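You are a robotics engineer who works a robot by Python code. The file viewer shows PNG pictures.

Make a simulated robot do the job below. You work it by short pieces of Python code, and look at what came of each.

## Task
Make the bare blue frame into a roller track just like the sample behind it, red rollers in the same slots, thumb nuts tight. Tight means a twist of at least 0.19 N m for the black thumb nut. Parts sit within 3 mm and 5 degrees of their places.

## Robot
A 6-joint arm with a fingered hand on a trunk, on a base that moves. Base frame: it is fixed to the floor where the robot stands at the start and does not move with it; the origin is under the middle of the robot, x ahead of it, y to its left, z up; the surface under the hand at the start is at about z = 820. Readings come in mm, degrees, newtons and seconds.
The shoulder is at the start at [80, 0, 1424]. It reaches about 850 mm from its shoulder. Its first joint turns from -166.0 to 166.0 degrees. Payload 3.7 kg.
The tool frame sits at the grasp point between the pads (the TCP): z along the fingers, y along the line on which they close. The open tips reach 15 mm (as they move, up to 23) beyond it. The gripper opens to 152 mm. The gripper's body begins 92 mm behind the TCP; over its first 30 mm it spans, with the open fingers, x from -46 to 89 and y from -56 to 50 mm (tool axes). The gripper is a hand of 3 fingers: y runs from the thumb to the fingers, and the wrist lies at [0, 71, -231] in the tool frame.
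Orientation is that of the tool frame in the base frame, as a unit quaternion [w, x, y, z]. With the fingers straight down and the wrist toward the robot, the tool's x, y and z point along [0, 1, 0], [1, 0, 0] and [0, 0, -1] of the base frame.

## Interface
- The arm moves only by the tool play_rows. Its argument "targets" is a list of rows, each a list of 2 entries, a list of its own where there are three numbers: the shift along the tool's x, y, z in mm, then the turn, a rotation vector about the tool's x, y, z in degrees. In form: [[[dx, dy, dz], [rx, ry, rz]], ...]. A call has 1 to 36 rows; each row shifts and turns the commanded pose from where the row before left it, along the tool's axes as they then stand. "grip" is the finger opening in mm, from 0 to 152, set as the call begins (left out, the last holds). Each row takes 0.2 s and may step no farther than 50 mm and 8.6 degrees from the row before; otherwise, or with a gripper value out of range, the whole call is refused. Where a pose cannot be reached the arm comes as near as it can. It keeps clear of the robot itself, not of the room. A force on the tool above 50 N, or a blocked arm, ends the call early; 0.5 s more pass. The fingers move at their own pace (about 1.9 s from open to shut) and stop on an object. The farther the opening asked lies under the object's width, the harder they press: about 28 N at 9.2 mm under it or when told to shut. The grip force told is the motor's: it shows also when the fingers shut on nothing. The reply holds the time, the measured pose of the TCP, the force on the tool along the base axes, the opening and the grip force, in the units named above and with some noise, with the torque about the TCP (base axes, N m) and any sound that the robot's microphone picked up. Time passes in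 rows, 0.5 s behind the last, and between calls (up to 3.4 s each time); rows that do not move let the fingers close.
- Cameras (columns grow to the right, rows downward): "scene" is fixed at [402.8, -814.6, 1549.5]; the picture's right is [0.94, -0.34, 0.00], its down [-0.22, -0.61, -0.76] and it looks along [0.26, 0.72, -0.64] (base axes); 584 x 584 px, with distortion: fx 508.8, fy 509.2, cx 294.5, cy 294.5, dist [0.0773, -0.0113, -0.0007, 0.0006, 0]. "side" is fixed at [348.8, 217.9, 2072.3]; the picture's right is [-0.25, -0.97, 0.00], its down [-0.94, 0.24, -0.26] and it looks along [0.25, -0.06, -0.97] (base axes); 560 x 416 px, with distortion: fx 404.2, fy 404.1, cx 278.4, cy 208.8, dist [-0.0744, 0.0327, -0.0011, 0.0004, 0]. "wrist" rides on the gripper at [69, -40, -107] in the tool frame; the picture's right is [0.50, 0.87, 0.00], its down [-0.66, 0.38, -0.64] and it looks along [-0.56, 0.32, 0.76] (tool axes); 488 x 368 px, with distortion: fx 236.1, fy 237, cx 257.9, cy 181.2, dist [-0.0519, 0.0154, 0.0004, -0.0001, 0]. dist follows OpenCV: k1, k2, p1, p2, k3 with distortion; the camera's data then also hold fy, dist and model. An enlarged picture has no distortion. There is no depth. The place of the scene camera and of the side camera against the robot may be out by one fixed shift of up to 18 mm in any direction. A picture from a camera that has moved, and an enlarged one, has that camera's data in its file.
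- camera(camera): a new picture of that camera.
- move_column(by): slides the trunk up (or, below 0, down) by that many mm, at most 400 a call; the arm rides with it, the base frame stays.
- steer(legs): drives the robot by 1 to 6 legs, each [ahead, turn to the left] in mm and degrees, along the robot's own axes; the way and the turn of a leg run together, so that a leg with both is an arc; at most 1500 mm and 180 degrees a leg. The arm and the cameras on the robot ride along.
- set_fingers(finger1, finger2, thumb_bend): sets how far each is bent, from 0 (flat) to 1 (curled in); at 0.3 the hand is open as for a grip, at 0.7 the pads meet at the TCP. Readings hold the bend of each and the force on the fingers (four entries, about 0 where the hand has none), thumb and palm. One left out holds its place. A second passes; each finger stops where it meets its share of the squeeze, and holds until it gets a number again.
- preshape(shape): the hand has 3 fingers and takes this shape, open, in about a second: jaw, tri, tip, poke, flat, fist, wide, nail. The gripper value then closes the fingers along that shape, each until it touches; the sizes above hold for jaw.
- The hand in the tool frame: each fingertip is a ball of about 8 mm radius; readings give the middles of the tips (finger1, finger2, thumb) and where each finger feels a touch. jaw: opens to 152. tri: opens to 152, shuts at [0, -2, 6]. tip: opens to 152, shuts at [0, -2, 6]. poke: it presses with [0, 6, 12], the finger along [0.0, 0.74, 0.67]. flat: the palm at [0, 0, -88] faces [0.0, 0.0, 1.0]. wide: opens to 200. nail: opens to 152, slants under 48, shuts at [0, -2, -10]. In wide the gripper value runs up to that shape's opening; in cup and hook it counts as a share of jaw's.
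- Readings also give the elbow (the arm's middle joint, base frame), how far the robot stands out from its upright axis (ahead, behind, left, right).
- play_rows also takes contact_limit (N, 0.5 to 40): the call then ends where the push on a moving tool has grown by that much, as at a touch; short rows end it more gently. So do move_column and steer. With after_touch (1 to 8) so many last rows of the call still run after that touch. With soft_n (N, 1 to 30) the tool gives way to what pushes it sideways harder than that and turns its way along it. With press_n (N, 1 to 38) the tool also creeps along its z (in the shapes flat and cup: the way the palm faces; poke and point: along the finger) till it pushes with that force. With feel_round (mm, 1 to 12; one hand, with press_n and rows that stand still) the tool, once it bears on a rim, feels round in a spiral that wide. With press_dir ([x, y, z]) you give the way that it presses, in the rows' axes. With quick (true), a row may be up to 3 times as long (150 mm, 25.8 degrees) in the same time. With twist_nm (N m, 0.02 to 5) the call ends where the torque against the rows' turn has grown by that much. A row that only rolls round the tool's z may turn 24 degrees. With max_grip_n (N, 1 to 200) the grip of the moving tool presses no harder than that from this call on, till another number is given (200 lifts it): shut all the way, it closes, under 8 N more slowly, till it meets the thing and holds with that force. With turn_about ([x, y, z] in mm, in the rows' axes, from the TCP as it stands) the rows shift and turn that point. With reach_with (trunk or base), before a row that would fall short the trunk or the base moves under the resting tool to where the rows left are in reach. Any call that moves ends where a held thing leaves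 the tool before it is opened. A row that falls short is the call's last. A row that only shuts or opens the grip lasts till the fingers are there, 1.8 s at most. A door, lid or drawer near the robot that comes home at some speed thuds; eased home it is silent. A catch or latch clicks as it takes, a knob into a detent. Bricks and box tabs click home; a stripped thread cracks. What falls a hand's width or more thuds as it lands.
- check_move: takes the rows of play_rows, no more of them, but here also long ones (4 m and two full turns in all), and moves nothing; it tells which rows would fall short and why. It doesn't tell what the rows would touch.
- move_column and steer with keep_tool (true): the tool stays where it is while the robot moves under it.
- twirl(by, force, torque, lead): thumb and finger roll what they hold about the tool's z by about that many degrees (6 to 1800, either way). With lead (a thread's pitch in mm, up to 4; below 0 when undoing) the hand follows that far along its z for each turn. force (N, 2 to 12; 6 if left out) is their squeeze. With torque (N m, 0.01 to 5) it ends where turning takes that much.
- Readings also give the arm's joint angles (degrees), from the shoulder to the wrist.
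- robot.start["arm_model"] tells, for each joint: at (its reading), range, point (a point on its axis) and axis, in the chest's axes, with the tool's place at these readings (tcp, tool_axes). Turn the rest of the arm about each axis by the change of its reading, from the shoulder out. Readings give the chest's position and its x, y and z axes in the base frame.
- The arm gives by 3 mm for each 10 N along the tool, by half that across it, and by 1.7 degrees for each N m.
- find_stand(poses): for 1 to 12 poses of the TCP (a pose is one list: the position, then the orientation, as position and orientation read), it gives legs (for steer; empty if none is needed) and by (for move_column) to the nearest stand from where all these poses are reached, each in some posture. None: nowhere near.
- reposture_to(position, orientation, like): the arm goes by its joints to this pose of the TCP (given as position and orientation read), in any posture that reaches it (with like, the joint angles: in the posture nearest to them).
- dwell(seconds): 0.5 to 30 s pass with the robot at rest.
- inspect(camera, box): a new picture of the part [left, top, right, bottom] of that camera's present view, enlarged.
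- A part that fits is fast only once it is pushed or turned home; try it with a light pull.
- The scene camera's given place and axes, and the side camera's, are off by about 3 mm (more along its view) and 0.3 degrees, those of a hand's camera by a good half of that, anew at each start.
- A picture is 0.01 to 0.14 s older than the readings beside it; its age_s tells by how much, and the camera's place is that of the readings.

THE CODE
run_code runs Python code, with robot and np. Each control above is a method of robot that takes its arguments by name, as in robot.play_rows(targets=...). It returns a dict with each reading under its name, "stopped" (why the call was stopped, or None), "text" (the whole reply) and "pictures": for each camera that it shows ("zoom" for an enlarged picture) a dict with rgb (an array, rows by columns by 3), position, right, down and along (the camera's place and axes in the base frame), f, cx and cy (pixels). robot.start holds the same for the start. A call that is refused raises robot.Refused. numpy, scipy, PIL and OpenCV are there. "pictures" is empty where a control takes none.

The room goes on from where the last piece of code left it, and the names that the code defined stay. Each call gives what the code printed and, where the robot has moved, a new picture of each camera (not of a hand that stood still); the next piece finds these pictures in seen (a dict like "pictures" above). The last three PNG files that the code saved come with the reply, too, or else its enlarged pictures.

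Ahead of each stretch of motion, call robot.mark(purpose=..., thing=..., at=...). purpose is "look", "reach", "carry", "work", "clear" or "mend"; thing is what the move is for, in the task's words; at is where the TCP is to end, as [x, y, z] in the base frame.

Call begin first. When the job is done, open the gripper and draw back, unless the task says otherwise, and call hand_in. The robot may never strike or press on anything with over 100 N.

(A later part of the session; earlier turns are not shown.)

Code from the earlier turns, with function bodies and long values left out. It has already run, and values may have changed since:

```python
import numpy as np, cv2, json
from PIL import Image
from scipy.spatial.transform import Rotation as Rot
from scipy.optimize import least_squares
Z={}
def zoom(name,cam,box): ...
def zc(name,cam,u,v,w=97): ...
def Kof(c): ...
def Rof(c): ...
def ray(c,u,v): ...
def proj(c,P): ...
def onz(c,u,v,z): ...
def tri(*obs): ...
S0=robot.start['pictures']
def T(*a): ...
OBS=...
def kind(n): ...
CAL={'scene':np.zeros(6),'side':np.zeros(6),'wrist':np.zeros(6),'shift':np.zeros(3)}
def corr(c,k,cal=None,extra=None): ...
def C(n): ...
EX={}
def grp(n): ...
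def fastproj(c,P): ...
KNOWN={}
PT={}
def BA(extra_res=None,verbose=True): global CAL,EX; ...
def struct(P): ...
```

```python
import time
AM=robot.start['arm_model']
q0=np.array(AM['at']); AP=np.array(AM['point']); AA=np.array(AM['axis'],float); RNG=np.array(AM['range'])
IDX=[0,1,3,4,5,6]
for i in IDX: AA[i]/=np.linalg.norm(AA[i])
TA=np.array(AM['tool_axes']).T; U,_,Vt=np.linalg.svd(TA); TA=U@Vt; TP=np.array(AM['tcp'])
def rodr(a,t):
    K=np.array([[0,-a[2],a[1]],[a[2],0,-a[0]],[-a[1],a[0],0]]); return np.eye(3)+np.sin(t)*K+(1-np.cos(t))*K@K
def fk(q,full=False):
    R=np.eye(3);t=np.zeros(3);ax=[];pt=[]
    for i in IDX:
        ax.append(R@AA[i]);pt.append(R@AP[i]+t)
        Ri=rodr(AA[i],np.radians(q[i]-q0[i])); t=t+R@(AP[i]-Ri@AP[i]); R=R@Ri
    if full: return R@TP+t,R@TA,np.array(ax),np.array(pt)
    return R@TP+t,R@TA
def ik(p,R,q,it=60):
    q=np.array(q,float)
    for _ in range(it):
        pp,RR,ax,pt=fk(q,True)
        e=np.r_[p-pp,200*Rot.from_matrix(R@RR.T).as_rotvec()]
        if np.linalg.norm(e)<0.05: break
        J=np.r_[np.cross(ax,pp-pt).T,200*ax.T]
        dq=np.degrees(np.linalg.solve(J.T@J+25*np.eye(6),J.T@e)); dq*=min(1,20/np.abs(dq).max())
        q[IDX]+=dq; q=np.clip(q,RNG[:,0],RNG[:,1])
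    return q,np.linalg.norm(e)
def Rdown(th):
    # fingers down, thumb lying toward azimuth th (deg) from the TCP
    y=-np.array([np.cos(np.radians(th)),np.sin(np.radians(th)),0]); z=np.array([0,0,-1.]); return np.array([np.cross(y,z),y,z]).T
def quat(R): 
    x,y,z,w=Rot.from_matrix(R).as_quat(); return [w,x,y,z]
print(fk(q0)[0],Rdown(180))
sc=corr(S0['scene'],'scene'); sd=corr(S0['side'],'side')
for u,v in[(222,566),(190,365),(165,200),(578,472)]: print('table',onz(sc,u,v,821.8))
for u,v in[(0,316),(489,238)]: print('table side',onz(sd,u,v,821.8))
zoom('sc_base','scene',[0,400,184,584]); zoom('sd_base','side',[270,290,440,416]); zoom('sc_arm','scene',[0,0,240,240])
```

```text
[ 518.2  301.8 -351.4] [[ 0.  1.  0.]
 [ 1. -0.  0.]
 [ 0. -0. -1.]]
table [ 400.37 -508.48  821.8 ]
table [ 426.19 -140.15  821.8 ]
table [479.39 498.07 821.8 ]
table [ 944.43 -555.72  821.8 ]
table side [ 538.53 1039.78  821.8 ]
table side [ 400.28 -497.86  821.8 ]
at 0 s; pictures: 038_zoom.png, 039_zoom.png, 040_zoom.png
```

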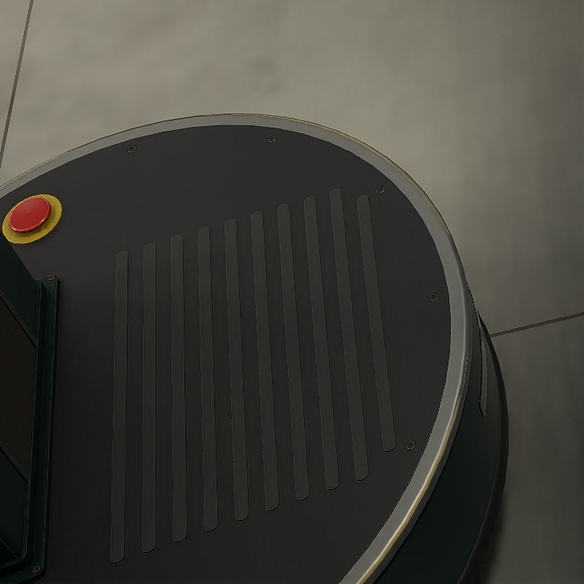

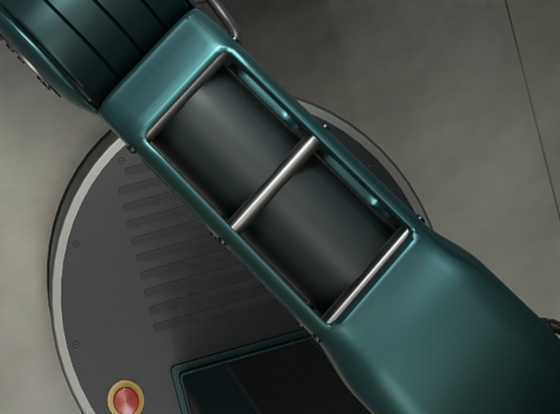

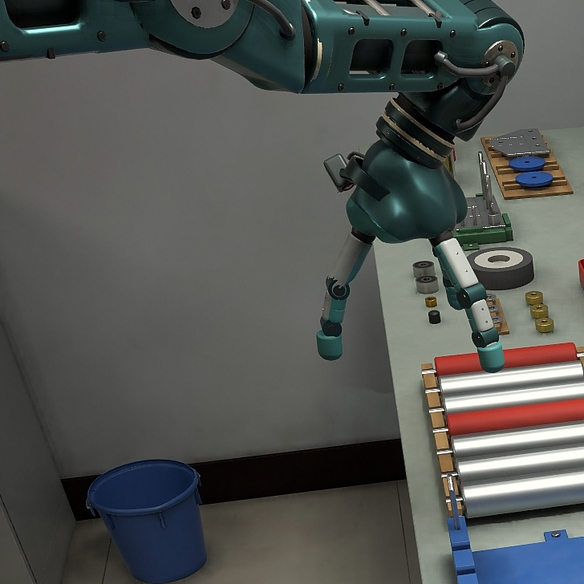

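```python
P,e=tri((C('sc_base'),30,214),(C('sd_base'),126,401)); print('button',P,e)
P,e=tri((C('sc_base'),52,279),(C('sd_base'),176,371)); print('col corner',P,e); zb=P[2]
print(onz(C('sc_base'),37,569,zb),onz(C('sc_base'),462,300,zb),onz(C('sc_base'),240,115,zb),onz(C('sc_base'),508,420,60))
# frame axes
A,B,Cc,D=[(PT[k+'t']+PT[k+'b'])/2 for k in 'ABCD']
FC=(A+B+Cc+D)/4; ey=(Cc-B)+(D-A); ey[2]=0; ey/=np.linalg.norm(ey); ex_=np.array([ey[1],-ey[0],0])
print(FC,np.degrees(np.arctan2(ex_[1],ex_[0])))
def F(P): P=np.array(P); return np.array([(P-FC)@ex_,(P-FC)@ey,P[2]])
for k in 'ABCD': print(k,F(PT[k+'t']))
print('far wall top corners, side cam')
for n,pts in [('sd_f2',[(274,153),(279,184),(366,140),(370,171),(249,157),(253,187),(191,164),(195,195),(168,168),(110,177),(85,181),(27,189)]),('sd_f3',[(201,204),(204,234),(222,198),(281,190),(305,185),(363,178),(388,172),(445,165),(470,160),(528,152)])]:
    for u,v in pts: print(n,u,v,F(onz(C(n),u,v,871.5)))
print('guides')
for a in [(('sc_f2',283,287),('sd_f2',315,183)),(('sc_f2',294,311),('sd_f2',342,178))]:
    print(F(tri(*[(C(n),u,v) for n,u,v in a])[0]))
for k in ['R7far','R7near','R4far','R4near','Otop1','Otop2','Otop3','Otop4']: print(k,F(PT[k]))
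```

```text
button [-79.82 190.27 258.8 ] [0.03, 0.03]
col corner [-60.27 117.96 259.18] [1.22, 1.22]
[ -58.86 -125.38  259.18] [261.65 -18.01 259.18] [ 95.06 233.7  259.18] [265.05 -24.95  60.  ]
[601.95 119.55 901.62] -5.212691502341606
A [-100.88 -165.25  931.78]
B [ 100.97 -165.17  931.87]
C [101.02 165.18 931.67]
D [-100.72  164.83  931.71]
far wall top corners, side cam
sd_f2 274 153 [ 109.53 -139.34  871.5 ]
sd_f2 279 184 [  92.16 -138.73  871.5 ]
sd_f2 366 140 [ 109.01 -188.89  871.5 ]
sd_f2 370 171 [  91.7  -187.59  871.5 ]
sd_f2 249 157 [ 109.41 -125.85  871.5 ]
sd_f2 253 187 [  92.68 -124.87  871.5 ]
sd_f2 191 164 [110.39 -94.83 871.5 ]
sd_f2 195 195 [ 93.12 -93.86 871.5 ]
sd_f2 168 168 [110.1  -82.43 871.5 ]
sd_f2 110 177 [109.99 -51.3  871.5 ]
sd_f2 85 181 [109.87 -37.89 871.5 ]
sd_f2 27 189 [110.3   -6.94 871.5 ]
sd_f3 201 204 [108.36 136.34 871.5 ]
sd_f3 204 234 [ 91.89 136.94 871.5 ]
sd_f3 222 198 [109.89 125.04 871.5 ]
sd_f3 281 190 [109.39  93.87 871.5 ]
sd_f3 305 185 [110.13  81.04 871.5 ]
sd_f3 363 178 [109.16  50.39 871.5 ]
sd_f3 388 172 [110.36  36.91 871.5 ]
sd_f3 445 165 [109.47   6.7  871.5 ]
sd_f3 470 160 [110.13  -6.74 871.5 ]
sd_f3 528 152 [109.7  -37.65 871.5 ]
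guides
[  85.55 -158.15  867.1 ]
[  85.78 -172.66  867.81]
R7far [106.08 585.75 849.41]
R7near [-106.22  587.06  848.78]
R4far [106.54 424.26 848.87]
R4near [-106.83  424.14  848.52]
Otop1 [181.17 276.62 916.32]
Otop2 [188.55 276.29 916.26]
Otop3 [181.06 451.88 916.35]
Otop4 [188.71 452.41 916.35]
at 0 s; pictures: none, as the robot has not moved
```

```python
def W(x,y,z): return np.array([FC[0],FC[1],0])+x*ex_+y*ey+np.array([0,0,z])
def linedist(c,u,v,p,a):
    o,d=ray(c,u,v); n=np.cross(d,a); n/=np.linalg.norm(n); return (o-p)@n
c=C('sd_r1')
for yy,pts in[(586.4,[(95,215),(156,210)]),(424.2,[(346,180),(405,175)])]:
    print([round(linedist(c,u,v,W(0,yy,848.7),ex_),2) for u,v in pts])
c=C('sc_r1')
print('R1 ends',F(onz(c,562,394,848.7)),F(onz(c,104,456,848.7)))
print('R2 ends',F(onz(c,538,338,848.7)),F(onz(c,90,395,848.7)))
print('R3 ends',F(onz(c,516,286,848.7)),F(onz(c,81,340,848.7)))
print([round(linedist(c,u,v,W(0,262,848.7),ex_),2) for u,v in[(330,384),(340,470)]])
def show(name,lines=(),pts=(),scale=1.5,fn=None,cam=None,crop=None):
    c=cam or C(name); im=c['rgb'].copy(); im=cv2.resize(im,None,fx=scale,fy=scale,interpolation=cv2.INTER_CUBIC)
    f=lambda P:tuple(np.round(((fastproj(c,np.array(P,float))+.5)*scale-.5)*8).astype(int).tolist())
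    for L in lines:
        for a,b in zip(L[:-1],L[1:]): cv2.line(im,f(a),f(b),(0,255,0),1,cv2.LINE_AA,3)
    for P in pts: cv2.circle(im,f(P),12,(255,0,255),-1,cv2.LINE_AA,3)
    if crop: im=im[int(crop[1]*scale):int(crop[3]*scale),int(crop[0]*scale):int(crop[2]*scale)]
    Image.fromarray(im).save(fn or f'ov_{name}.png')
def circ(c,r,a=(0,0,1),n=32):
    a=np.array(a,float); u=np.cross(a,[0.3,0.5,0.81]); u/=np.linalg.norm(u); v=np.cross(a,u)
    return [np.array(c)+r*(np.cos(t)*u+np.sin(t)*v) for t in np.linspace(0,2*np.pi,n+1)]
L=[]
for y in(-132,-88,-44,0,44): L.append([W(92,y-5.5,871.5),W(92,y-5.5,853.5),W(92,y+5.5,853.5),W(92,y+5.5,871.5)])
for y0,y1 in((-160.5,-157.5),(-172.5,-169.5)): L.append([W(92,y0,867),W(80,y0,867),W(80,y1,867),W(92,y1,867)])
show('sc_f2',L,scale=3,crop=(150,60,420,440)); show('sd_f2',L,scale=3,crop=(130,100,420,260))
L=[]
for y in(262,316,370,424,478,532,586):
    for x in(-87,87): L.append(circ(W(x,y,848.7),18,ex_))
    for x in(-106.5,106.5): L.append(circ(W(x,y,848.7),5,ex_))
show('sd_r1',L,scale=2)
```

```text
[np.float64(-17.61), np.float64(18.48)]
[np.float64(-18.13), np.float64(18.59)]
R1 ends [106.59 260.75 848.7 ] [-105.23  258.86  848.7 ]
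R2 ends [106.67 316.47 848.7 ] [-106.32  316.32  848.7 ]
R3 ends [106.88 371.22 848.7 ] [-105.69  370.86  848.7 ]
[np.float64(-17.37), np.float64(21.69)]
at 0 s; pictures: ov_sc_f2.png, ov_sd_f2.png, ov_sd_r1.png
```

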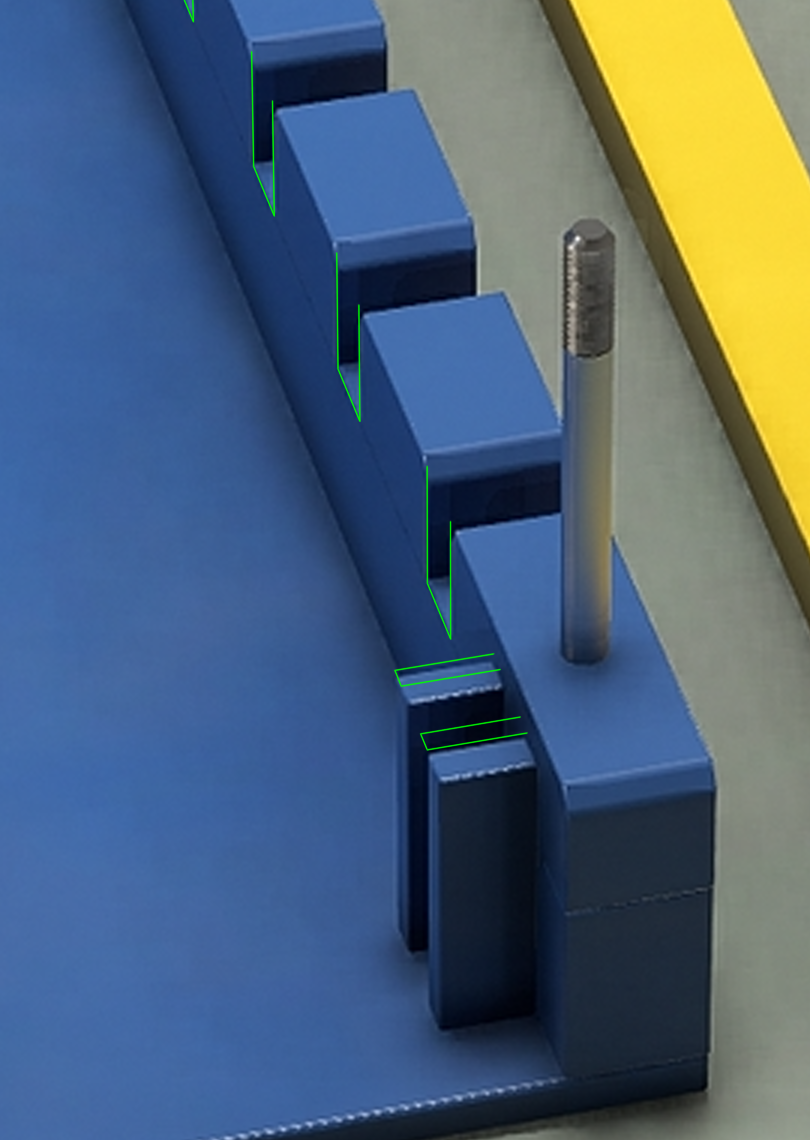

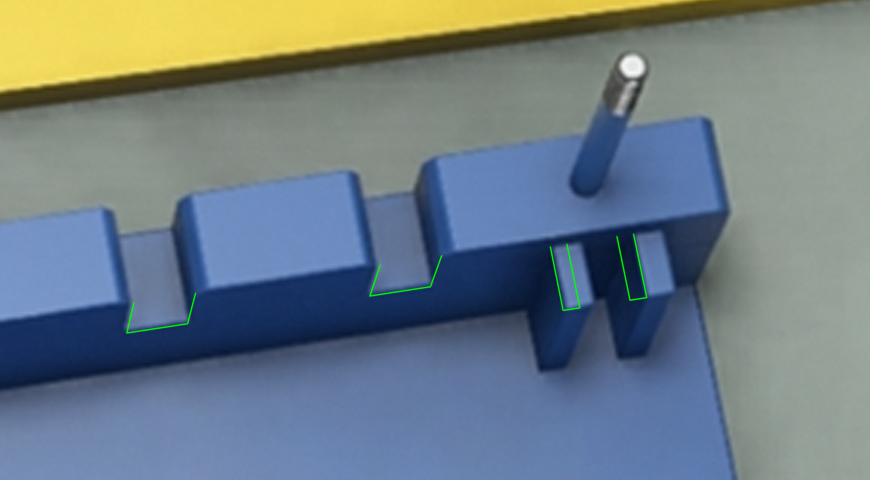

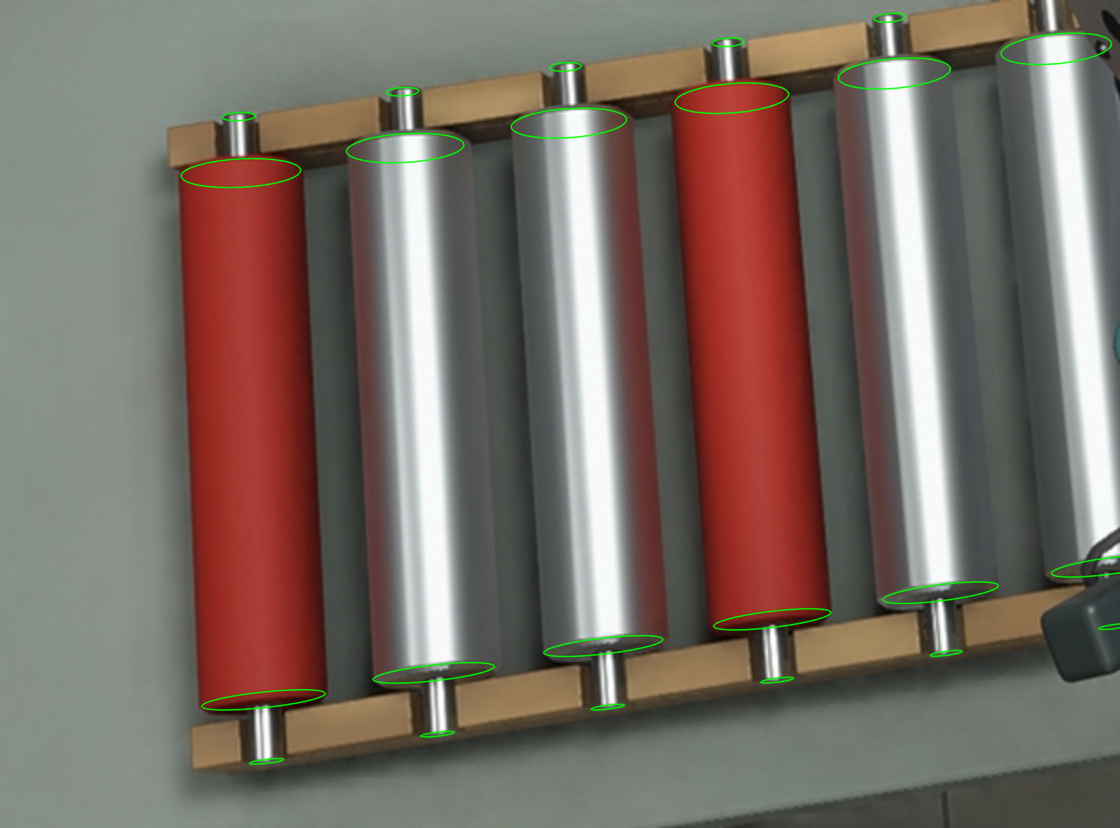

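```python
def pose(r):
    w,x,y,z=r['orientation']; return np.array(r['position'],float),Rot.from_quat([x,y,z,w]).as_matrix()
p,R=pose(robot.start); tips=[p+R@np.array(t) for t in robot.start['fingertips']]
def ball(name,P,r=8):
    c=C(name); d=P-c['position']; return circ(P,r,d/np.linalg.norm(d))
show('sc_h',[ball('sc_h',t) for t in tips],scale=2.5,crop=(50,170,540,520))
show('sd_h',[ball('sd_h',t) for t in tips],scale=2)
Z['w0full']=S0['wrist']
show('w0full',[ball('w0full',t) for t in tips],scale=2.5)
```

```text
at 0 s; pictures: ov_sc_h.png, ov_sd_h.png, ov_w0full.png
```

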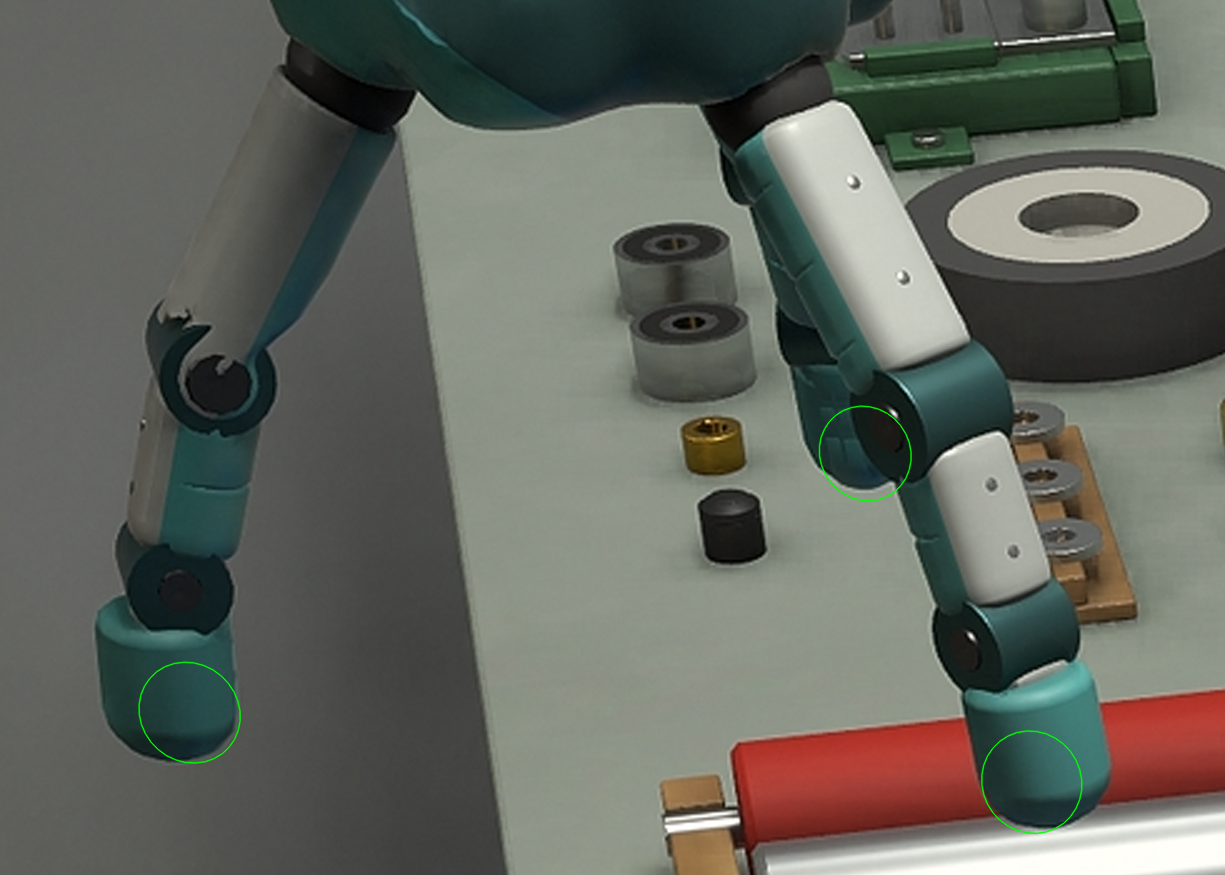

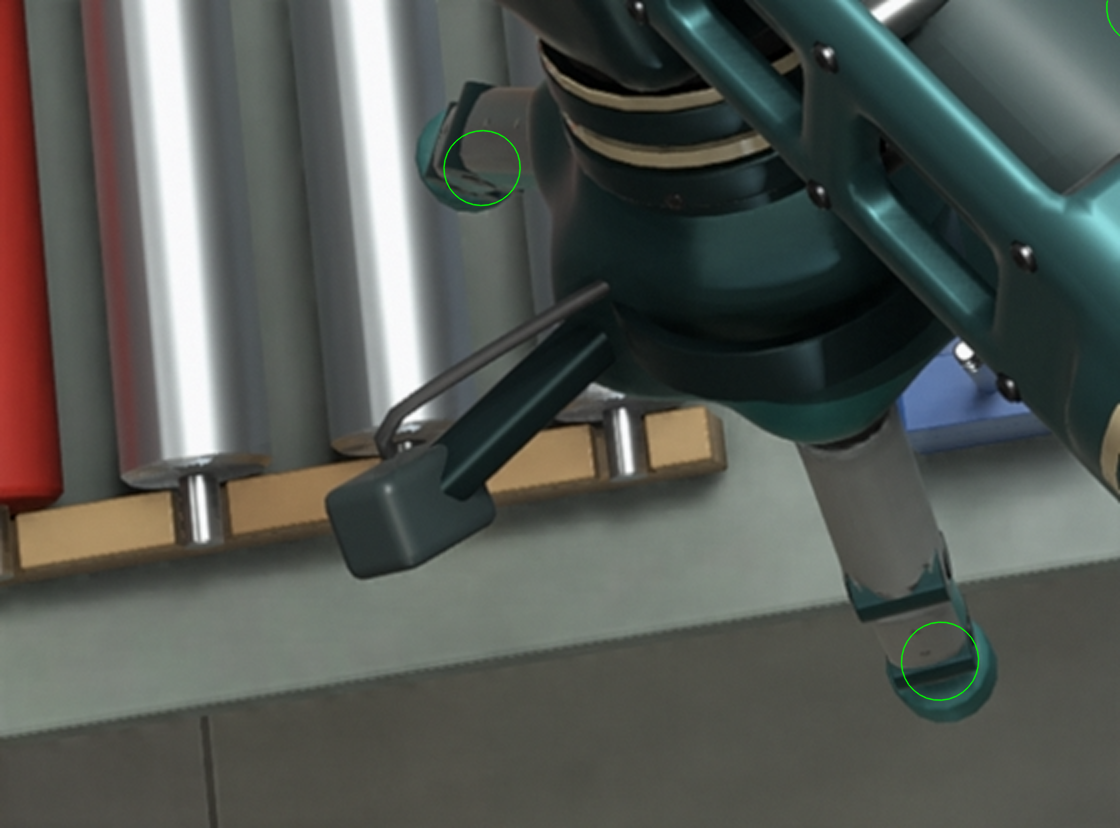

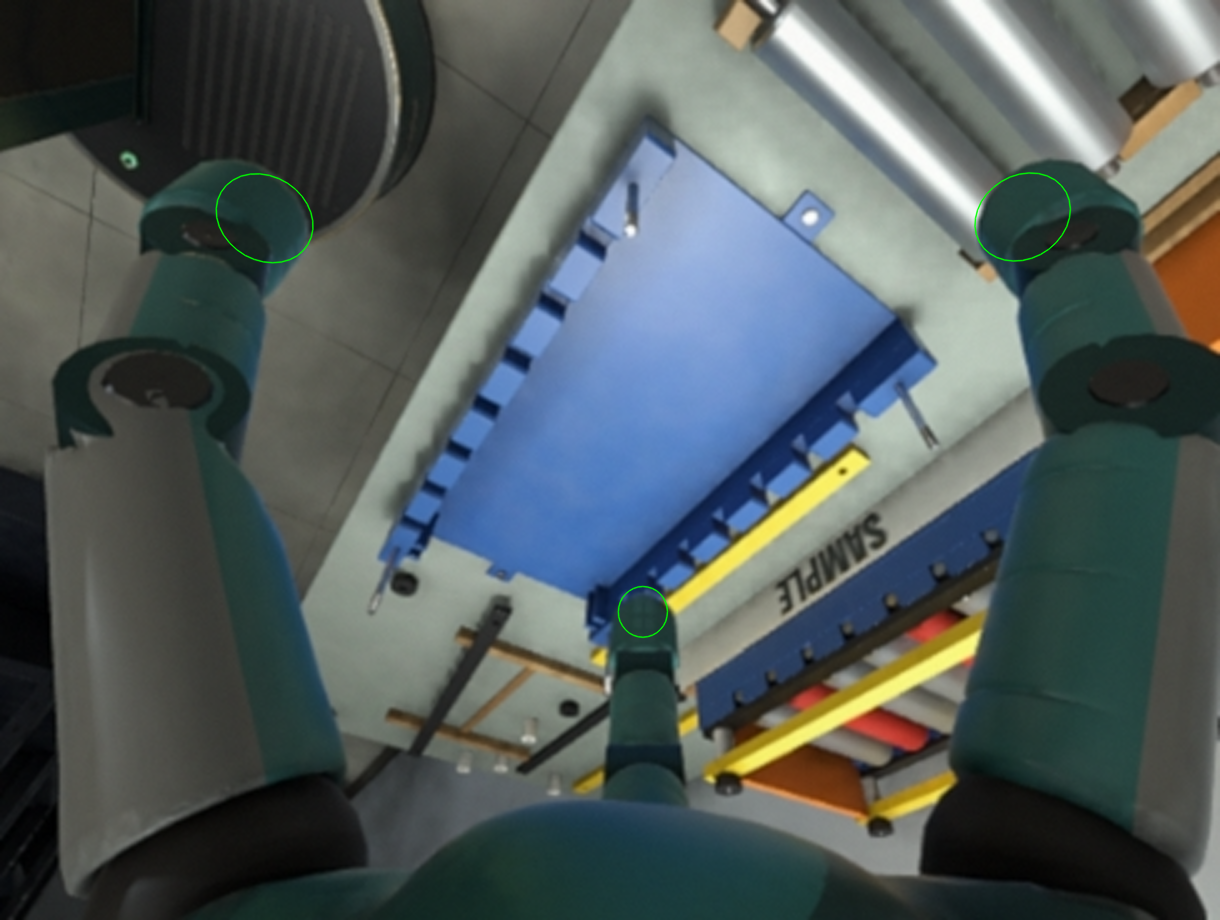

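```python
zoom('w0c','wrist',[0,0,220,166]); zoom('sc_leg','scene',[180,380,584,584]); zoom('sd_body','side',[280,210,560,416])
import itertools
def Rtilt(th,t):
    # thumb toward azimuth th, thumb side raised by t degrees
    return Rdown(th)@Rot.from_rotvec([np.radians(t),0,0]).as_matrix()
YAW=np.degrees(np.arctan2(ex_[1],ex_[0]))
print(Rtilt(90,30))
```

```text
[[ 1.   -0.    0.  ]
 [-0.   -0.87  0.5 ]
 [ 0.   -0.5  -0.87]]
at 0 s; pictures: 041_zoom.png, 042_zoom.png, 043_zoom.png
```

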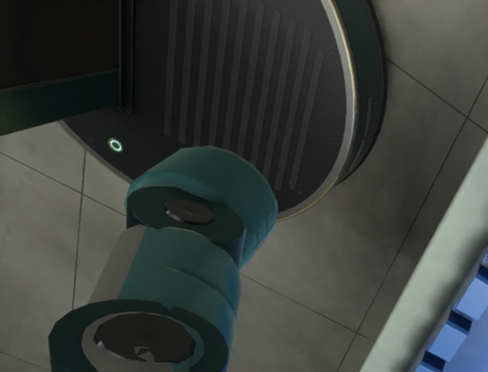

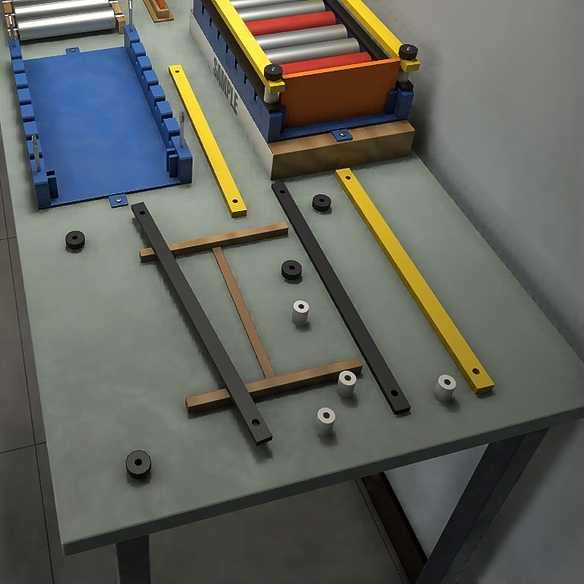

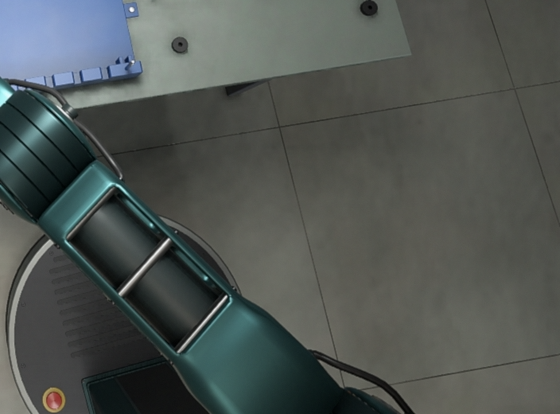

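```python
WR=np.array([0,71,-231.])
SH=np.array([79.9,0,0]); L1=np.linalg.norm(AP[3]-AP[1]); L2=np.linalg.norm(AP[5]-AP[3]); print(L1,L2,np.linalg.norm(AP[5]-AP[1]))
def Rz(a): return Rot.from_euler('z',a,degrees=True).as_matrix()
def ikw(p,R,st,q=None):
    # st = base x,y,heading,chest z
    Rb=Rz(st[2]); pl=Rb.T@(np.array(p)-[st[0],st[1],st[3]]); Rl=Rb.T@R
    if q is not None: return ik(pl,Rl,q)
    w=pl+Rl@WR-SH; az=np.degrees(np.arctan2(w[1],w[0])); best=None
    for q4 in(0,70,-70):
        for q6 in(-120,0,120):
            qq,e=ik(pl,Rl,[-az,70,0,60,q4,-60,q6],40)
            if e<0.5 and qq[5]<0: return qq,e
            if best is None or e<best[1]: best=(qq,e)
    return best
def marg(q,e):
    if e>1: return -e
    m=np.minimum(q-RNG[:,0],RNG[:,1]-q)[IDX].min(); return min(m,abs(q[5])-5,q[3]-12)
RY=[262,316,370,424,478,532,586]; SY=[132,88,44,0,-44,-88,-132]
set1=[('R1',W(0,262,849),Rtilt(YAW+90,30)),('R7',W(0,586,849),Rtilt(YAW+90,-30)),('R7up',W(0,586,950),Rtilt(YAW+90,-30)),('R2',W(0,316,849),Rtilt(YAW+90,-30)),
 ('s7',W(0,-132,858),Rtilt(YAW+90,0)),('s6',W(0,-88,858),Rtilt(YAW+90,-30)),('s1',W(0,132,858),Rtilt(YAW+90,-30)),('s1up',W(0,132,970),Rtilt(YAW+90,-30)),
 ('Opick',W(185,364,900),Rdown(YAW)),('Oup',W(185,364,1030),Rdown(YAW)),('Oplace',W(0,-167,900),Rdown(YAW+90)),('Oplaceup',W(0,-167,980),Rdown(YAW+90))]
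for st in[(250,250,40,1250),(260,260,40,1300),(280,270,10,1300),(240,280,0,1250)]:
    print(st)
    for n,p,R in set1:
        q,e=ikw(p,R,st); print('  ',n,np.round(q),round(marg(q,e),1))
```

```text
343.133836862528 264.02965742507035 604.3095647100085
(250, 250, 40, 1250)
   R1 [  58.    6.    0.  114.   78. -110.  115.] 4.5
   R7 [-13.  59.   0.  34.   5. -85. 148.] 22.3
   R7up [ -13.   62.    0.   50.    5. -103.  149.] 11.8
   R2 [  10.   21.    0.  110.   10. -115.  131.] -50.7
   s7 [  98.   37.    0.   86.   48. -115.   74.] -172.8
   s6 [  78.   20.    0.  119.   14. -115.   69.] -152.9
   s1 [  40.   14.    0.  129.   16. -115.  108.] -135.1
   s1up [  48.   47.    0.  140.   94. -115.  172.] -305.4
   Opick [  19.   38.    0.   88.  -17.  -90. -159.] 13.0
   Oup [  19.   52.    0.   93.  -17. -107. -164.] 7.6
   Oplace [ 101.   46.    0.   81.   50. -115.   75.] -192.6
   Oplaceup [ 102.   56.    0.   80.   67. -115.   92.] -222.6
(260, 260, 40, 1300)
   R1 [  60.    2.    0.  107.   75. -110.  104.] 4.9
   R7 [-13.  55.   0.  31.   5. -78. 147.] 19.2
   R7up [ -13.   55.    0.   53.    5. -100.  149.] 14.9
   R2 [  11.   14.    0.  107.    9. -115.  129.] -1.5
   s7 [  98.   34.    0.   79.   38. -115.   61.] -134.0
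   s6 [  79.   15.    0.  110.   11. -115.   63.] -79.9
   s1 [  41.    6.    0.  122.   12. -115.  101.] -61.0
   s1up [  49.   35.    0.  139.   67. -115.  152.] -291.8
   Opick [  19.   32.    0.   88.  -16.  -83. -158.] 14.3
   Oup [  19.   44.    0.   96.  -17. -103. -164.] 8.4
   Oplace [ 101.   42.    0.   76.   40. -115.   62.] -159.9
   Oplaceup [ 103.   50.    0.   80.   56. -115.   79.] -210.0
(280, 270, 10, 1300)
   R1 [  27.   -5.    0.  115.   75. -108.  105.] 7.3
   R7 [-48.  56.   0.  30.   5. -77. 152.] 17.7
   R7up [-48.  56.   0.  53.   5. -99. 154.] 15.7
   R2 [ -26.   12.    0.  111.    8. -115.  136.] -2.8
   s7 [  72.   27.    0.   94.   43. -115.   66.] -177.5
   s6 [  50.    8.    0.  121.   11. -115.   63.] -101.6
   s1 [   6.    0.    0.  129.   12. -115.  107.] -63.1
   s1up [  15.   36.    0.  142.   93. -115. -172.] -303.2
   Opick [ -16.   29.    0.   94.  -19.  -87. -154.] 17.6
   Oup [ -16.   42.    0.  103.  -20. -108. -162.] 7.3
   Oplace [  75.   36.    0.   90.   48. -115.   69.] -204.7
   Oplaceup [  77.   46.    0.   90.   71. -115.   92.] -240.8
(240, 280, 0, 1250)
   R1 [  15.    3.    0.  117.   77. -108.  117.] 7.3
   R7 [-55.  70.   0.  10.   5. -71. 148.] -1.5
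   R7up [-55.  66.   0.  41.   5. -98. 151.] 16.6
   R2 [ -33.   21.    0.  109.    9. -115.  134.] -45.8
   s7 [  58.   34.    0.   93.   52. -115.   79.] -184.3
   s6 [  36.   18.    0.  124.   16. -115.   72.] -166.8
   s1 [  -4.   13.    0.  130.   16. -115.  112.] -134.7
   s1up [   4.   47.    0.  135.   96. -115. -172.] -300.1
   Opick [ -24.   38.    0.   88.  -18.  -90. -157.] 15.2
   Oup [ -24.   52.    0.   93.  -19. -108. -163.] 7.4
   Oplace [  61.   43.    0.   87.   57. -115.   81.] -202.8
   Oplaceup [  62.   54.    0.   85.   76. -115.  101.] -227.5
at 0 s; pictures: none, as the robot has not moved
```

```python
WRT=TA.T@(AP[5]-TP); AT=TA.T@AA[6]; print(WRT,AT)
def elev(v): return np.degrees(np.arctan2(v[2],np.hypot(v[0],v[1])))
e_up0=elev(AP[3]-AP[1]); e_fl0=elev(AP[5]-AP[3]); e_fa0=elev(AA[4]); az0=np.degrees(np.arctan2(*(AP[5]-AP[1])[[1,0]]))
def wrap(a): return (a+180)%360-180
def _wr(w,a,xt):
    # w wrist rel. shoulder (world axes), a last axis, xt tool x
    h=np.hypot(w[0],w[1]); d=np.hypot(h,w[2])
    if d>L1+L2-0.01 or d<150: return None
    az=np.arctan2(w[1],w[0]); el=np.arctan2(w[2],h)
    al=np.arccos((L1*L1+d*d-L2*L2)/(2*L1*d)); be=np.arccos((L2*L2+d*d-L1*L1)/(2*L2*d))
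    eu=el-al; ef=el+be; efa=ef+np.radians(e_fa0-e_fl0)
    u=np.array([np.cos(az),np.sin(az),0]); f=u*np.cos(efa)+np.array([0,0,np.sin(efa)])
    n0=np.array([np.sin(az),-np.cos(az),0])
    pit=-np.degrees(np.arccos(np.clip(f@a,-1,1))); n=np.cross(a,f); n/=np.linalg.norm(n)+1e-12
    roll=np.degrees(np.arctan2(np.cross(n0,n)@f,n0@n)); r6=np.degrees(np.arctan2(np.cross(n,xt)@a,n@xt))
    return np.degrees(az),np.degrees(eu),np.degrees(ef-eu),roll,pit,r6,L1*(u*np.cos(eu)+np.array([0,0,np.sin(eu)])),d
def aik(p,R,sh,head=0):
    o=_wr(np.array(p)+R@WRT-sh,R@AT,R[:,0])
    if o is None: return None,None,None
    q=np.array([wrap(q0[0]-(o[0]-head-az0)),q0[1]+o[1]-e_up0,0,q0[3]+o[2]-(e_fl0-e_up0),o[3],o[4],wrap(o[5]+OFF6)])
    return q,o[6]+sh,o[7]
OFF6=0
pp,RR=fk([-20,50,0,60,25,-80,60]); q,_,_=aik(pp,RR,AP[1]); print(q); OFF6=wrap(60-q[6])
for qq in([10,30,0,90,-45,-100,-120],[-40,60,0,40,70,-50,150]):
    pp,RR=fk(qq); print(aik(pp,RR,AP[1])[0])
def amarg(p,R,sh,head=0):
    q,el,d=aik(p,R,sh,head)
    if q is None: return -50
    m=np.minimum(q-RNG[:,0],RNG[:,1]-q)[IDX].min()
    m=min(m,abs(q[5])-10,(604-d)/2)
    if el[0]>360: m=min(m,(el[2]-1040)/5)
    return m
def Rax(th,axis,t): return Rot.from_rotvec(np.radians(t)*np.array(axis)).as_matrix()@Rdown(th)
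# Rax(th,ex_,+t): +y side raised
res=[]
for k in range(6):
    th=YAW+90+60*k
    for t in(-25,25):
        ps=[]
        ry=(316,424,586) if t<0 else (262,424,586); sy=(-88,132) if t<0 else (-132,132)
        for y in ry: ps+=[(W(0,y,849),Rax(th,ex_,t)),(W(0,y,890),Rax(th,ex_,t))]
        for y in sy: ps+=[(W(0,y,860),Rax(th,ex_,t)),(W(0,y,900),Rax(th,ex_,t))]
        ps+=[(W(0,y,955),Rax(th,ex_,t)) for y in(140,200)]
        best=(-99,)
        for sx in range(150,420,30):
            for sy_ in range(-50,800,40):
                for cz in range(1250,1480,45):
                    m=99; s6=set()
                    for p,R in ps:
                        m=min(m,amarg(p,R,np.array([sx,sy_,cz])))
                        if m<best[0]: break
                    if m>best[0]:
                        q6=[aik(p,R,np.array([sx,sy_,cz]))[0] for p,R in ps]
                        if all(a is not None for a in q6) and np.ptp([a[6] for a in q6])<200: best=(m,sx,sy_,cz)
        print(round(wrap(th)),t,best)
```

```text
[  -0.01   70.69 -230.56] [ 0.   -0.64  0.77]
[ -20.   50.    0.   60.   25.  -80. -120.]
[  10.01   30.01    0.     90.    -45.   -100.01 -120.02]
[-40.    60.02   0.    39.96  70.01 -49.99 149.98]
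85 -25 (np.float64(0.63706409436152), 360, 390, 1475)
85 25 (np.float64(-14.179101239502614), 240, 230, 1340)
145 -25 (np.float64(-31.087085132062214), 390, 510, 1430)
145 25 (np.float64(-33.886201272625726), 390, 230, 1430)
-155 -25 (np.float64(-31.23885564368723), 390, 510, 1430)
-155 25 (np.float64(-35.163493833264624), 360, 310, 1430)
-95 -25 (np.float64(-12.20146513502624), 300, 550, 1385)
-95 25 (np.float64(7.3771242849992404), 390, 350, 1475)
-35 -25 (-99,)
-35 25 (np.float64(-7.759187087499697), 180, 270, 1295)
25 -25 (np.float64(-5.918185394279635), 300, 590, 1340)
25 25 (-99,)
at 0 s; pictures: none, as the robot has not moved
```

```python
def amarg(p,R,sh,head=0,ret=False):
    q,el,d=aik(p,R,sh,head)
    if q is None: return (-50,None) if ret else -50
    m=np.minimum(q-RNG[:,0],RNG[:,1]-q)[IDX].min()
    m=min(m,abs(q[5])-10,(606-d)/2)
    if el[0]>360: m=min(m,(el[2]-1040)/5)
    eb=Rz(-head)@(el-sh)+SH
    dx=max(eb[0]+60,0); dy=max(abs(eb[1])-122,0); m=min(m,(np.hypot(dx,dy)-65)/3)
    return (m,q) if ret else m
def setm(ps,sh,head=0):
    m=99;q6=[]
    for p,R in ps:
        a,q=amarg(p,R,sh,head,True); m=min(m,a)
        if m<-20: return m
        q6.append(q[6])
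    if np.ptp(q6)>1 and (max(q6)>0>min(q6)) and np.abs(np.diff(q6)).max()>180: return -20
    return m
def mid(a,b): return (PT[a]+PT[b])/2
def baryaw(a,b): d=PT[a]-PT[b]; return np.degrees(np.arctan2(d[1],d[0]))-90
BAR={k:(mid(k+'a',k+'b'),baryaw(k+'a',k+'b')) for k in('K1','K2','Y1','Y2')}; print(BAR)
def up(p,z): return np.array([p[0],p[1],z])
def barm(k,side,j,sh,head):
    c,yw=BAR[k]; t=W(101*side,0,0)
    return setm([(c,Rdown(yw+60*j)),(up(c,950),Rdown(yw+60*j)),(up(t,955),Rdown(YAW+60*j)),(up(t,880 if k[0]=='K' else 915),Rdown(YAW+60*j))],sh,head)
def freem(p,zs,sh,head,wide=0):
    az=np.degrees(np.arctan2(*(p-sh)[[1,0]])); out={}
    for sg in(1,-1): out[sg]=max(setm([(up(p,z),Rdown(az+sg*psi+w)) for z in zs for w in ({-wide,wide})],sh,head) for psi in(30,50,70,90))
    return out
res=[]
for sx in range(280,430,30):
    for sy_ in range(-200,1,40):
        for cz in range(1300,1480,35):
            sh=np.array([sx,sy_,cz]); ms={}
            for k in('S1','S2','S3','S4','N1','N2','N3','N4'): ms[k]=max(freem(PT[k],(830,900),sh,0).values())
            for k in 'ABCD': ms[k]=max(freem(PT[k+'t'],(895,960),sh,0).values())
            if min(ms.values())<-15: continue
            for k,side in(('K1',-1),('K2',1),('Y1',-1),('Y2',1)): ms[k]=max(barm(k,side,j,sh,0) for j in range(6))
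            res.append((min(ms.values()),sx,sy_,cz,{k:round(v) for k,v in ms.items()}))
res.sort(key=lambda a:-a[0])
for r_ in res[:10]: print(r_)
```

```text
{'K1': (array([ 607.92, -298.91,  843.89]), np.float64(2.231540912439442)), 'K2': (array([ 788.52, -311.87,  830.02]), np.float64(-5.26095227040544)), 'Y1': (array([750.05,  17.73, 833.72]), np.float64(-6.383337635746159)), 'Y2': (array([ 886.23, -320.95,  833.74]), np.float64(-5.534819897916378))}
(-20, 310, -200, 1300, {'S1': -5, 'S2': 1, 'S3': -2, 'S4': 9, 'N1': -2, 'N2': -5, 'N3': 8, 'N4': 12, 'A': -8, 'B': -9, 'C': 7, 'D': 6, 'K1': -20, 'K2': -5, 'Y1': -8, 'Y2': -9})
(-20, 310, -200, 1335, {'S1': 1, 'S2': 6, 'S3': 4, 'S4': 4, 'N1': 1, 'N2': 1, 'N3': 12, 'N4': 17, 'A': -4, 'B': -3, 'C': 1, 'D': 12, 'K1': -20, 'K2': 0, 'Y1': -1, 'Y2': -20})
(-20, 310, -160, 1300, {'S1': -4, 'S2': 5, 'S3': 2, 'S4': 2, 'N1': -3, 'N2': -4, 'N3': 8, 'N4': 14, 'A': -13, 'B': -10, 'C': 13, 'D': 1, 'K1': -20, 'K2': -8, 'Y1': -10, 'Y2': -11})
(-20, 340, -200, 1300, {'S1': -8, 'S2': -3, 'S3': -5, 'S4': 7, 'N1': -6, 'N2': -8, 'N3': 4, 'N4': 10, 'A': -12, 'B': -11, 'C': 13, 'D': 4, 'K1': -20, 'K2': -8, 'Y1': -11, 'Y2': -6})
(-20, 340, -200, 1335, {'S1': -2, 'S2': 3, 'S3': 1, 'S4': 11, 'N1': -4, 'N2': -2, 'N3': 8, 'N4': 15, 'A': -5, 'B': -5, 'C': 10, 'D': 10, 'K1': -20, 'K2': -2, 'Y1': -5, 'Y2': -1})
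(-20, 340, -200, 1370, {'S1': 3, 'S2': 8, 'S3': 6, 'S4': 7, 'N1': 1, 'N2': 3, 'N3': 14, 'N4': 20, 'A': 1, 'B': 1, 'C': 4, 'D': 17, 'K1': -20, 'K2': 4, 'Y1': 1, 'Y2': -5})
(-20, 340, -160, 1300, {'S1': -7, 'S2': 0, 'S3': -1, 'S4': 8, 'N1': -8, 'N2': -7, 'N3': 4, 'N4': -13, 'A': -15, 'B': -12, 'C': 12, 'D': -1, 'K1': -20, 'K2': -10, 'Y1': -13, 'Y2': -8})
(-20, 340, -160, 1335, {'S1': -1, 'S2': 6, 'S3': 4, 'S4': 6, 'N1': -6, 'N2': -1, 'N3': 9, 'N4': 20, 'A': -8, 'B': -6, 'C': 16, 'D': 5, 'K1': -20, 'K2': -4, 'Y1': -7, 'Y2': -11})
(-20, 370, -200, 1335, {'S1': -5, 'S2': 0, 'S3': -1, 'S4': 9, 'N1': -5, 'N2': -4, 'N3': 4, 'N4': -10, 'A': -10, 'B': -7, 'C': 15, 'D': 9, 'K1': -20, 'K2': -4, 'Y1': -6, 'Y2': -3})
(-20, 370, -200, 1370, {'S1': 1, 'S2': 5, 'S3': 4, 'S4': 13, 'N1': 0, 'N2': 1, 'N3': 9, 'N4': -3, 'A': -1, 'B': -1, 'C': 12, 'D': 15, 'K1': -20, 'K2': 2, 'Y1': -1, 'Y2': 3})
at 0 s; pictures: none, as the robot has not moved
```

```python
CZ=list(range(1270,1480,26))+[1478]
def rng_ok(ps,sx,sy_,head=0):
    out=[]
    for cz in CZ:
        sh=np.array([sx,sy_,cz]); mm=[amarg(p,R,sh,head,True) for p,R in ps]
        m=min(a for a,_ in mm); out.append((m,cz,mm[0][1][6] if mm[0][1] is not None else 0))
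    return out
def bar_opts(k,side,sx,sy_,head=0):
    c,yw=BAR[k]; t=W(101*side,0,0); o=[]
    PK=[rng_ok([(c,Rdown(yw+60*j)),(up(c,880),Rdown(yw+60*j))],sx,sy_,head) for j in range(6)]
    PL=[rng_ok([(up(t,950),Rdown(YAW+60*j)),(up(t,880 if k[0]=='K' else 915),Rdown(YAW+60*j))],sx,sy_,head) for j in range(6)]
    for j in range(6):
        for fl in(0,3):
            a=max(PK[j]); b=max(PL[(j+fl)%6])
            if abs(a[2]-b[2])>180: continue
            same=max((min(u[0],v[0]),u[1]) for u,v in zip(PK[j],PL[(j+fl)%6]))
            o.append((round(min(a[0],b[0])),'j',j,'flip',fl,'cz',a[1],b[1],'same',round(same[0]),same[1]))
    return sorted(o,reverse=True)[:2]
for sx,sy_ in[(380,-200),(400,-130),(340,-130),(400,-60),(340,-60),(400,30)]:
    print(sx,sy_)
    for k in BAR:
        for side in(-1,1): print('  ',k,side,bar_opts(k,side,sx,sy_))
```

```text
380 -200
   K1 -1 [(11, 'j', 4, 'flip', 3, 'cz', 1478, 1478, 'same', 11, 1478), (-2, 'j', 0, 'flip', 3, 'cz', 1322, 1478, 'same', -2, 1478)]
   K1 1 [(6, 'j', 1, 'flip', 0, 'cz', 1478, 1478, 'same', 6, 1478), (3, 'j', 5, 'flip', 0, 'cz', 1322, 1478, 'same', 3, 1478)]
   K2 -1 [(6, 'j', 4, 'flip', 3, 'cz', 1426, 1478, 'same', 6, 1426), (-1, 'j', 2, 'flip', 0, 'cz', 1426, 1478, 'same', -1, 1426)]
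   K2 1 [(6, 'j', 1, 'flip', 0, 'cz', 1452, 1478, 'same', 6, 1478), (3, 'j', 5, 'flip', 0, 'cz', 1478, 1478, 'same', 3, 1478)]
   Y1 -1 [(17, 'j', 2, 'flip', 0, 'cz', 1426, 1478, 'same', 14, 1452), (15, 'j', 0, 'flip', 0, 'cz', 1478, 1478, 'same', 15, 1478)]
   Y1 1 [(23, 'j', 0, 'flip', 0, 'cz', 1478, 1478, 'same', 23, 1478), (17, 'j', 2, 'flip', 0, 'cz', 1426, 1478, 'same', 17, 1426)]
   Y2 -1 [(0, 'j', 4, 'flip', 3, 'cz', 1296, 1478, 'same', -15, 1296), (-2, 'j', 0, 'flip', 3, 'cz', 1452, 1478, 'same', -6, 1452)]
   Y2 1 [(7, 'j', 5, 'flip', 0, 'cz', 1374, 1478, 'same', -2, 1426), (6, 'j', 1, 'flip', 0, 'cz', 1348, 1478, 'same', 3, 1374)]
400 -130
   K1 -1 [(11, 'j', 4, 'flip', 3, 'cz', 1478, 1478, 'same', 11, 1478), (-6, 'j', 0, 'flip', 3, 'cz', 1478, 1478, 'same', -6, 1478)]
   K1 1 [(7, 'j', 1, 'flip', 0, 'cz', 1478, 1478, 'same', 7, 1478), (2, 'j', 5, 'flip', 0, 'cz', 1374, 1478, 'same', 2, 1478)]
   K2 -1 [(11, 'j', 4, 'flip', 3, 'cz', 1426, 1478, 'same', 8, 1426), (-6, 'j', 0, 'flip', 3, 'cz', 1478, 1478, 'same', -6, 1478)]
   K2 1 [(12, 'j', 1, 'flip', 0, 'cz', 1426, 1478, 'same', 11, 1452), (2, 'j', 5, 'flip', 0, 'cz', 1478, 1478, 'same', 2, 1478)]
   Y1 -1 [(19, 'j', 2, 'flip', 0, 'cz', 1478, 1478, 'same', 19, 1478), (13, 'j', 0, 'flip', 0, 'cz', 1478, 1478, 'same', 13, 1478)]
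   Y1 1 [(20, 'j', 0, 'flip', 0, 'cz', 1478, 1478, 'same', 20, 1478), (17, 'j', 5, 'flip', 3, 'cz', 1478, 1478, 'same', 17, 1478)]
   Y2 -1 [(3, 'j', 4, 'flip', 3, 'cz', 1296, 1478, 'same', -12, 1322), (-6, 'j', 0, 'flip', 3, 'cz', 1400, 1478, 'same', -11, 1452)]
   Y2 1 [(11, 'j', 1, 'flip', 0, 'cz', 1348, 1478, 'same', 0, 1374), (2, 'j', 5, 'flip', 0, 'cz', 1374, 1478, 'same', -6, 1426)]
340 -130
   K1 -1 [(-4, 'j', 4, 'flip', 3, 'cz', 1478, 1478, 'same', -4, 1478), (-7, 'j', 3, 'flip', 3, 'cz', 1478, 1478, 'same', -7, 1478)]
   K1 1 [(14, 'j', 1, 'flip', 0, 'cz', 1478, 1478, 'same', 14, 1478), (9, 'j', 5, 'flip', 0, 'cz', 1478, 1478, 'same', 9, 1478)]
   K2 -1 [(-4, 'j', 4, 'flip', 3, 'cz', 1374, 1478, 'same', -5, 1374), (-10, 'j', 0, 'flip', 3, 'cz', 1452, 1478, 'same', -10, 1478)]
   K2 1 [(12, 'j', 1, 'flip', 0, 'cz', 1374, 1478, 'same', 7, 1400), (9, 'j', 5, 'flip', 0, 'cz', 1426, 1478, 'same', 5, 1452)]
   Y1 -1 [(20, 'j', 0, 'flip', 0, 'cz', 1478, 1478, 'same', 20, 1478), (15, 'j', 2, 'flip', 0, 'cz', 1426, 1478, 'same', 15, 1426)]
   Y1 1 [(23, 'j', 0, 'flip', 0, 'cz', 1478, 1478, 'same', 23, 1478), (19, 'j', 1, 'flip', 0, 'cz', 1478, 1478, 'same', 19, 1478)]
   Y2 -1 [(-10, 'j', 0, 'flip', 3, 'cz', 1348, 1478, 'same', -26, 1374), (-14, 'j', 5, 'flip', 0, 'cz', 1296, 1478, 'same', -32, 1348)]
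   Y2 1 [(9, 'j', 5, 'flip', 0, 'cz', 1296, 1478, 'same', -9, 1348), (3, 'j', 1, 'flip', 0, 'cz', 1270, 1478, 'same', -14, 1270)]
400 -60
   K1 -1 [(3, 'j', 4, 'flip', 3, 'cz', 1478, 1478, 'same', 3, 1478), (-2, 'j', 3, 'flip', 3, 'cz', 1478, 1478, 'same', -2, 1478)]
   K1 1 [(5, 'j', 1, 'flip', 0, 'cz', 1478, 1478, 'same', 5, 1478), (4, 'j', 5, 'flip', 0, 'cz', 1478, 1478, 'same', 4, 1478)]
   K2 -1 [(3, 'j', 4, 'flip', 3, 'cz', 1400, 1478, 'same', 2, 1426), (-13, 'j', 0, 'flip', 3, 'cz', 1452, 1478, 'same', -13, 1478)]
   K2 1 [(15, 'j', 1, 'flip', 0, 'cz', 1400, 1478, 'same', 7, 1426), (4, 'j', 5, 'flip', 0, 'cz', 1452, 1478, 'same', 4, 1478)]
   Y1 -1 [(15, 'j', 0, 'flip', 0, 'cz', 1478, 1478, 'same', 15, 1478), (6, 'j', 2, 'flip', 0, 'cz', 1478, 1426, 'same', 5, 1452)]
   Y1 1 [(19, 'j', 1, 'flip', 0, 'cz', 1478, 1478, 'same', 19, 1478), (19, 'j', 0, 'flip', 0, 'cz', 1478, 1478, 'same', 19, 1478)]
   Y2 -1 [(2, 'j', 4, 'flip', 3, 'cz', 1270, 1478, 'same', -23, 1270), (-13, 'j', 0, 'flip', 3, 'cz', 1374, 1478, 'same', -21, 1426)]
   Y2 1 [(7, 'j', 1, 'flip', 0, 'cz', 1270, 1478, 'same', -11, 1322), (4, 'j', 5, 'flip', 0, 'cz', 1348, 1478, 'same', -8, 1400)]
340 -60
   K1 -1 [(0, 'j', 1, 'flip', 0, 'cz', 1478, 1478, 'same', 0, 1478), (-1, 'j', 3, 'flip', 3, 'cz', 1478, 1478, 'same', -1, 1478)]
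   K1 1 [(12, 'j', 1, 'flip', 0, 'cz', 1478, 1478, 'same', 12, 1478), (10, 'j', 5, 'flip', 0, 'cz', 1478, 1478, 'same', 10, 1478)]
   K2 -1 [(0, 'j', 1, 'flip', 0, 'cz', 1348, 1478, 'same', -2, 1374), (-12, 'j', 5, 'flip', 0, 'cz', 1400, 1478, 'same', -16, 1452)]
   K2 1 [(10, 'j', 5, 'flip', 0, 'cz', 1400, 1478, 'same', 2, 1426), (9, 'j', 1, 'flip', 0, 'cz', 1348, 1478, 'same', 0, 1374)]
   Y1 -1 [(18, 'j', 0, 'flip', 0, 'cz', 1478, 1452, 'same', 18, 1478), (10, 'j', 2, 'flip', 0, 'cz', 1452, 1478, 'same', 10, 1452)]
   Y1 1 [(21, 'j', 1, 'flip', 0, 'cz', 1478, 1478, 'same', 21, 1478), (18, 'j', 0, 'flip', 0, 'cz', 1478, 1478, 'same', 18, 1478)]
   Y2 -1 [(-12, 'j', 5, 'flip', 0, 'cz', 1270, 1478, 'same', -34, 1296), (-17, 'j', 0, 'flip', 3, 'cz', 1296, 1478, 'same', -38, 1322)]
   Y2 1 [(8, 'j', 5, 'flip', 0, 'cz', 1270, 1478, 'same', -14, 1296), (-14, 'j', 0, 'flip', 3, 'cz', 1296, 1478, 'same', -40, 1322)]
400 30
   K1 -1 [(8, 'j', 3, 'flip', 3, 'cz', 1478, 1478, 'same', 8, 1478), (-13, 'j', 5, 'flip', 0, 'cz', 1478, 1478, 'same', -13, 1478)]
   K1 1 [(9, 'j', 1, 'flip', 0, 'cz', 1478, 1478, 'same', 9, 1478), (8, 'j', 3, 'flip', 3, 'cz', 1478, 1478, 'same', 8, 1478)]
   K2 -1 [(-13, 'j', 5, 'flip', 0, 'cz', 1400, 1478, 'same', -17, 1452), (-22, 'j', 1, 'flip', 0, 'cz', 1322, 1478, 'same', -22, 1348)]
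   K2 1 [(10, 'j', 5, 'flip', 0, 'cz', 1400, 1478, 'same', 3, 1452), (8, 'j', 1, 'flip', 0, 'cz', 1322, 1478, 'same', -7, 1348)]
   Y1 -1 [(-1, 'j', 0, 'flip', 0, 'cz', 1478, 1478, 'same', -1, 1478), (-8, 'j', 3, 'flip', 3, 'cz', 1478, 1478, 'same', -8, 1478)]
   Y1 1 [(19, 'j', 1, 'flip', 0, 'cz', 1478, 1478, 'same', 19, 1478), (10, 'j', 5, 'flip', 0, 'cz', 1478, 1478, 'same', 10, 1478)]
   Y2 -1 [(-13, 'j', 5, 'flip', 0, 'cz', 1296, 1478, 'same', -36, 1296), (-22, 'j', 0, 'flip', 3, 'cz', 1296, 1478, 'same', -43, 1270)]
   Y2 1 [(9, 'j', 5, 'flip', 0, 'cz', 1296, 1478, 'same', -13, 1322), (-26, 'j', 0, 'flip', 3, 'cz', 1296, 1478, 'same', -50, 1478)]
at 0 s; pictures: none, as the robot has not moved
```

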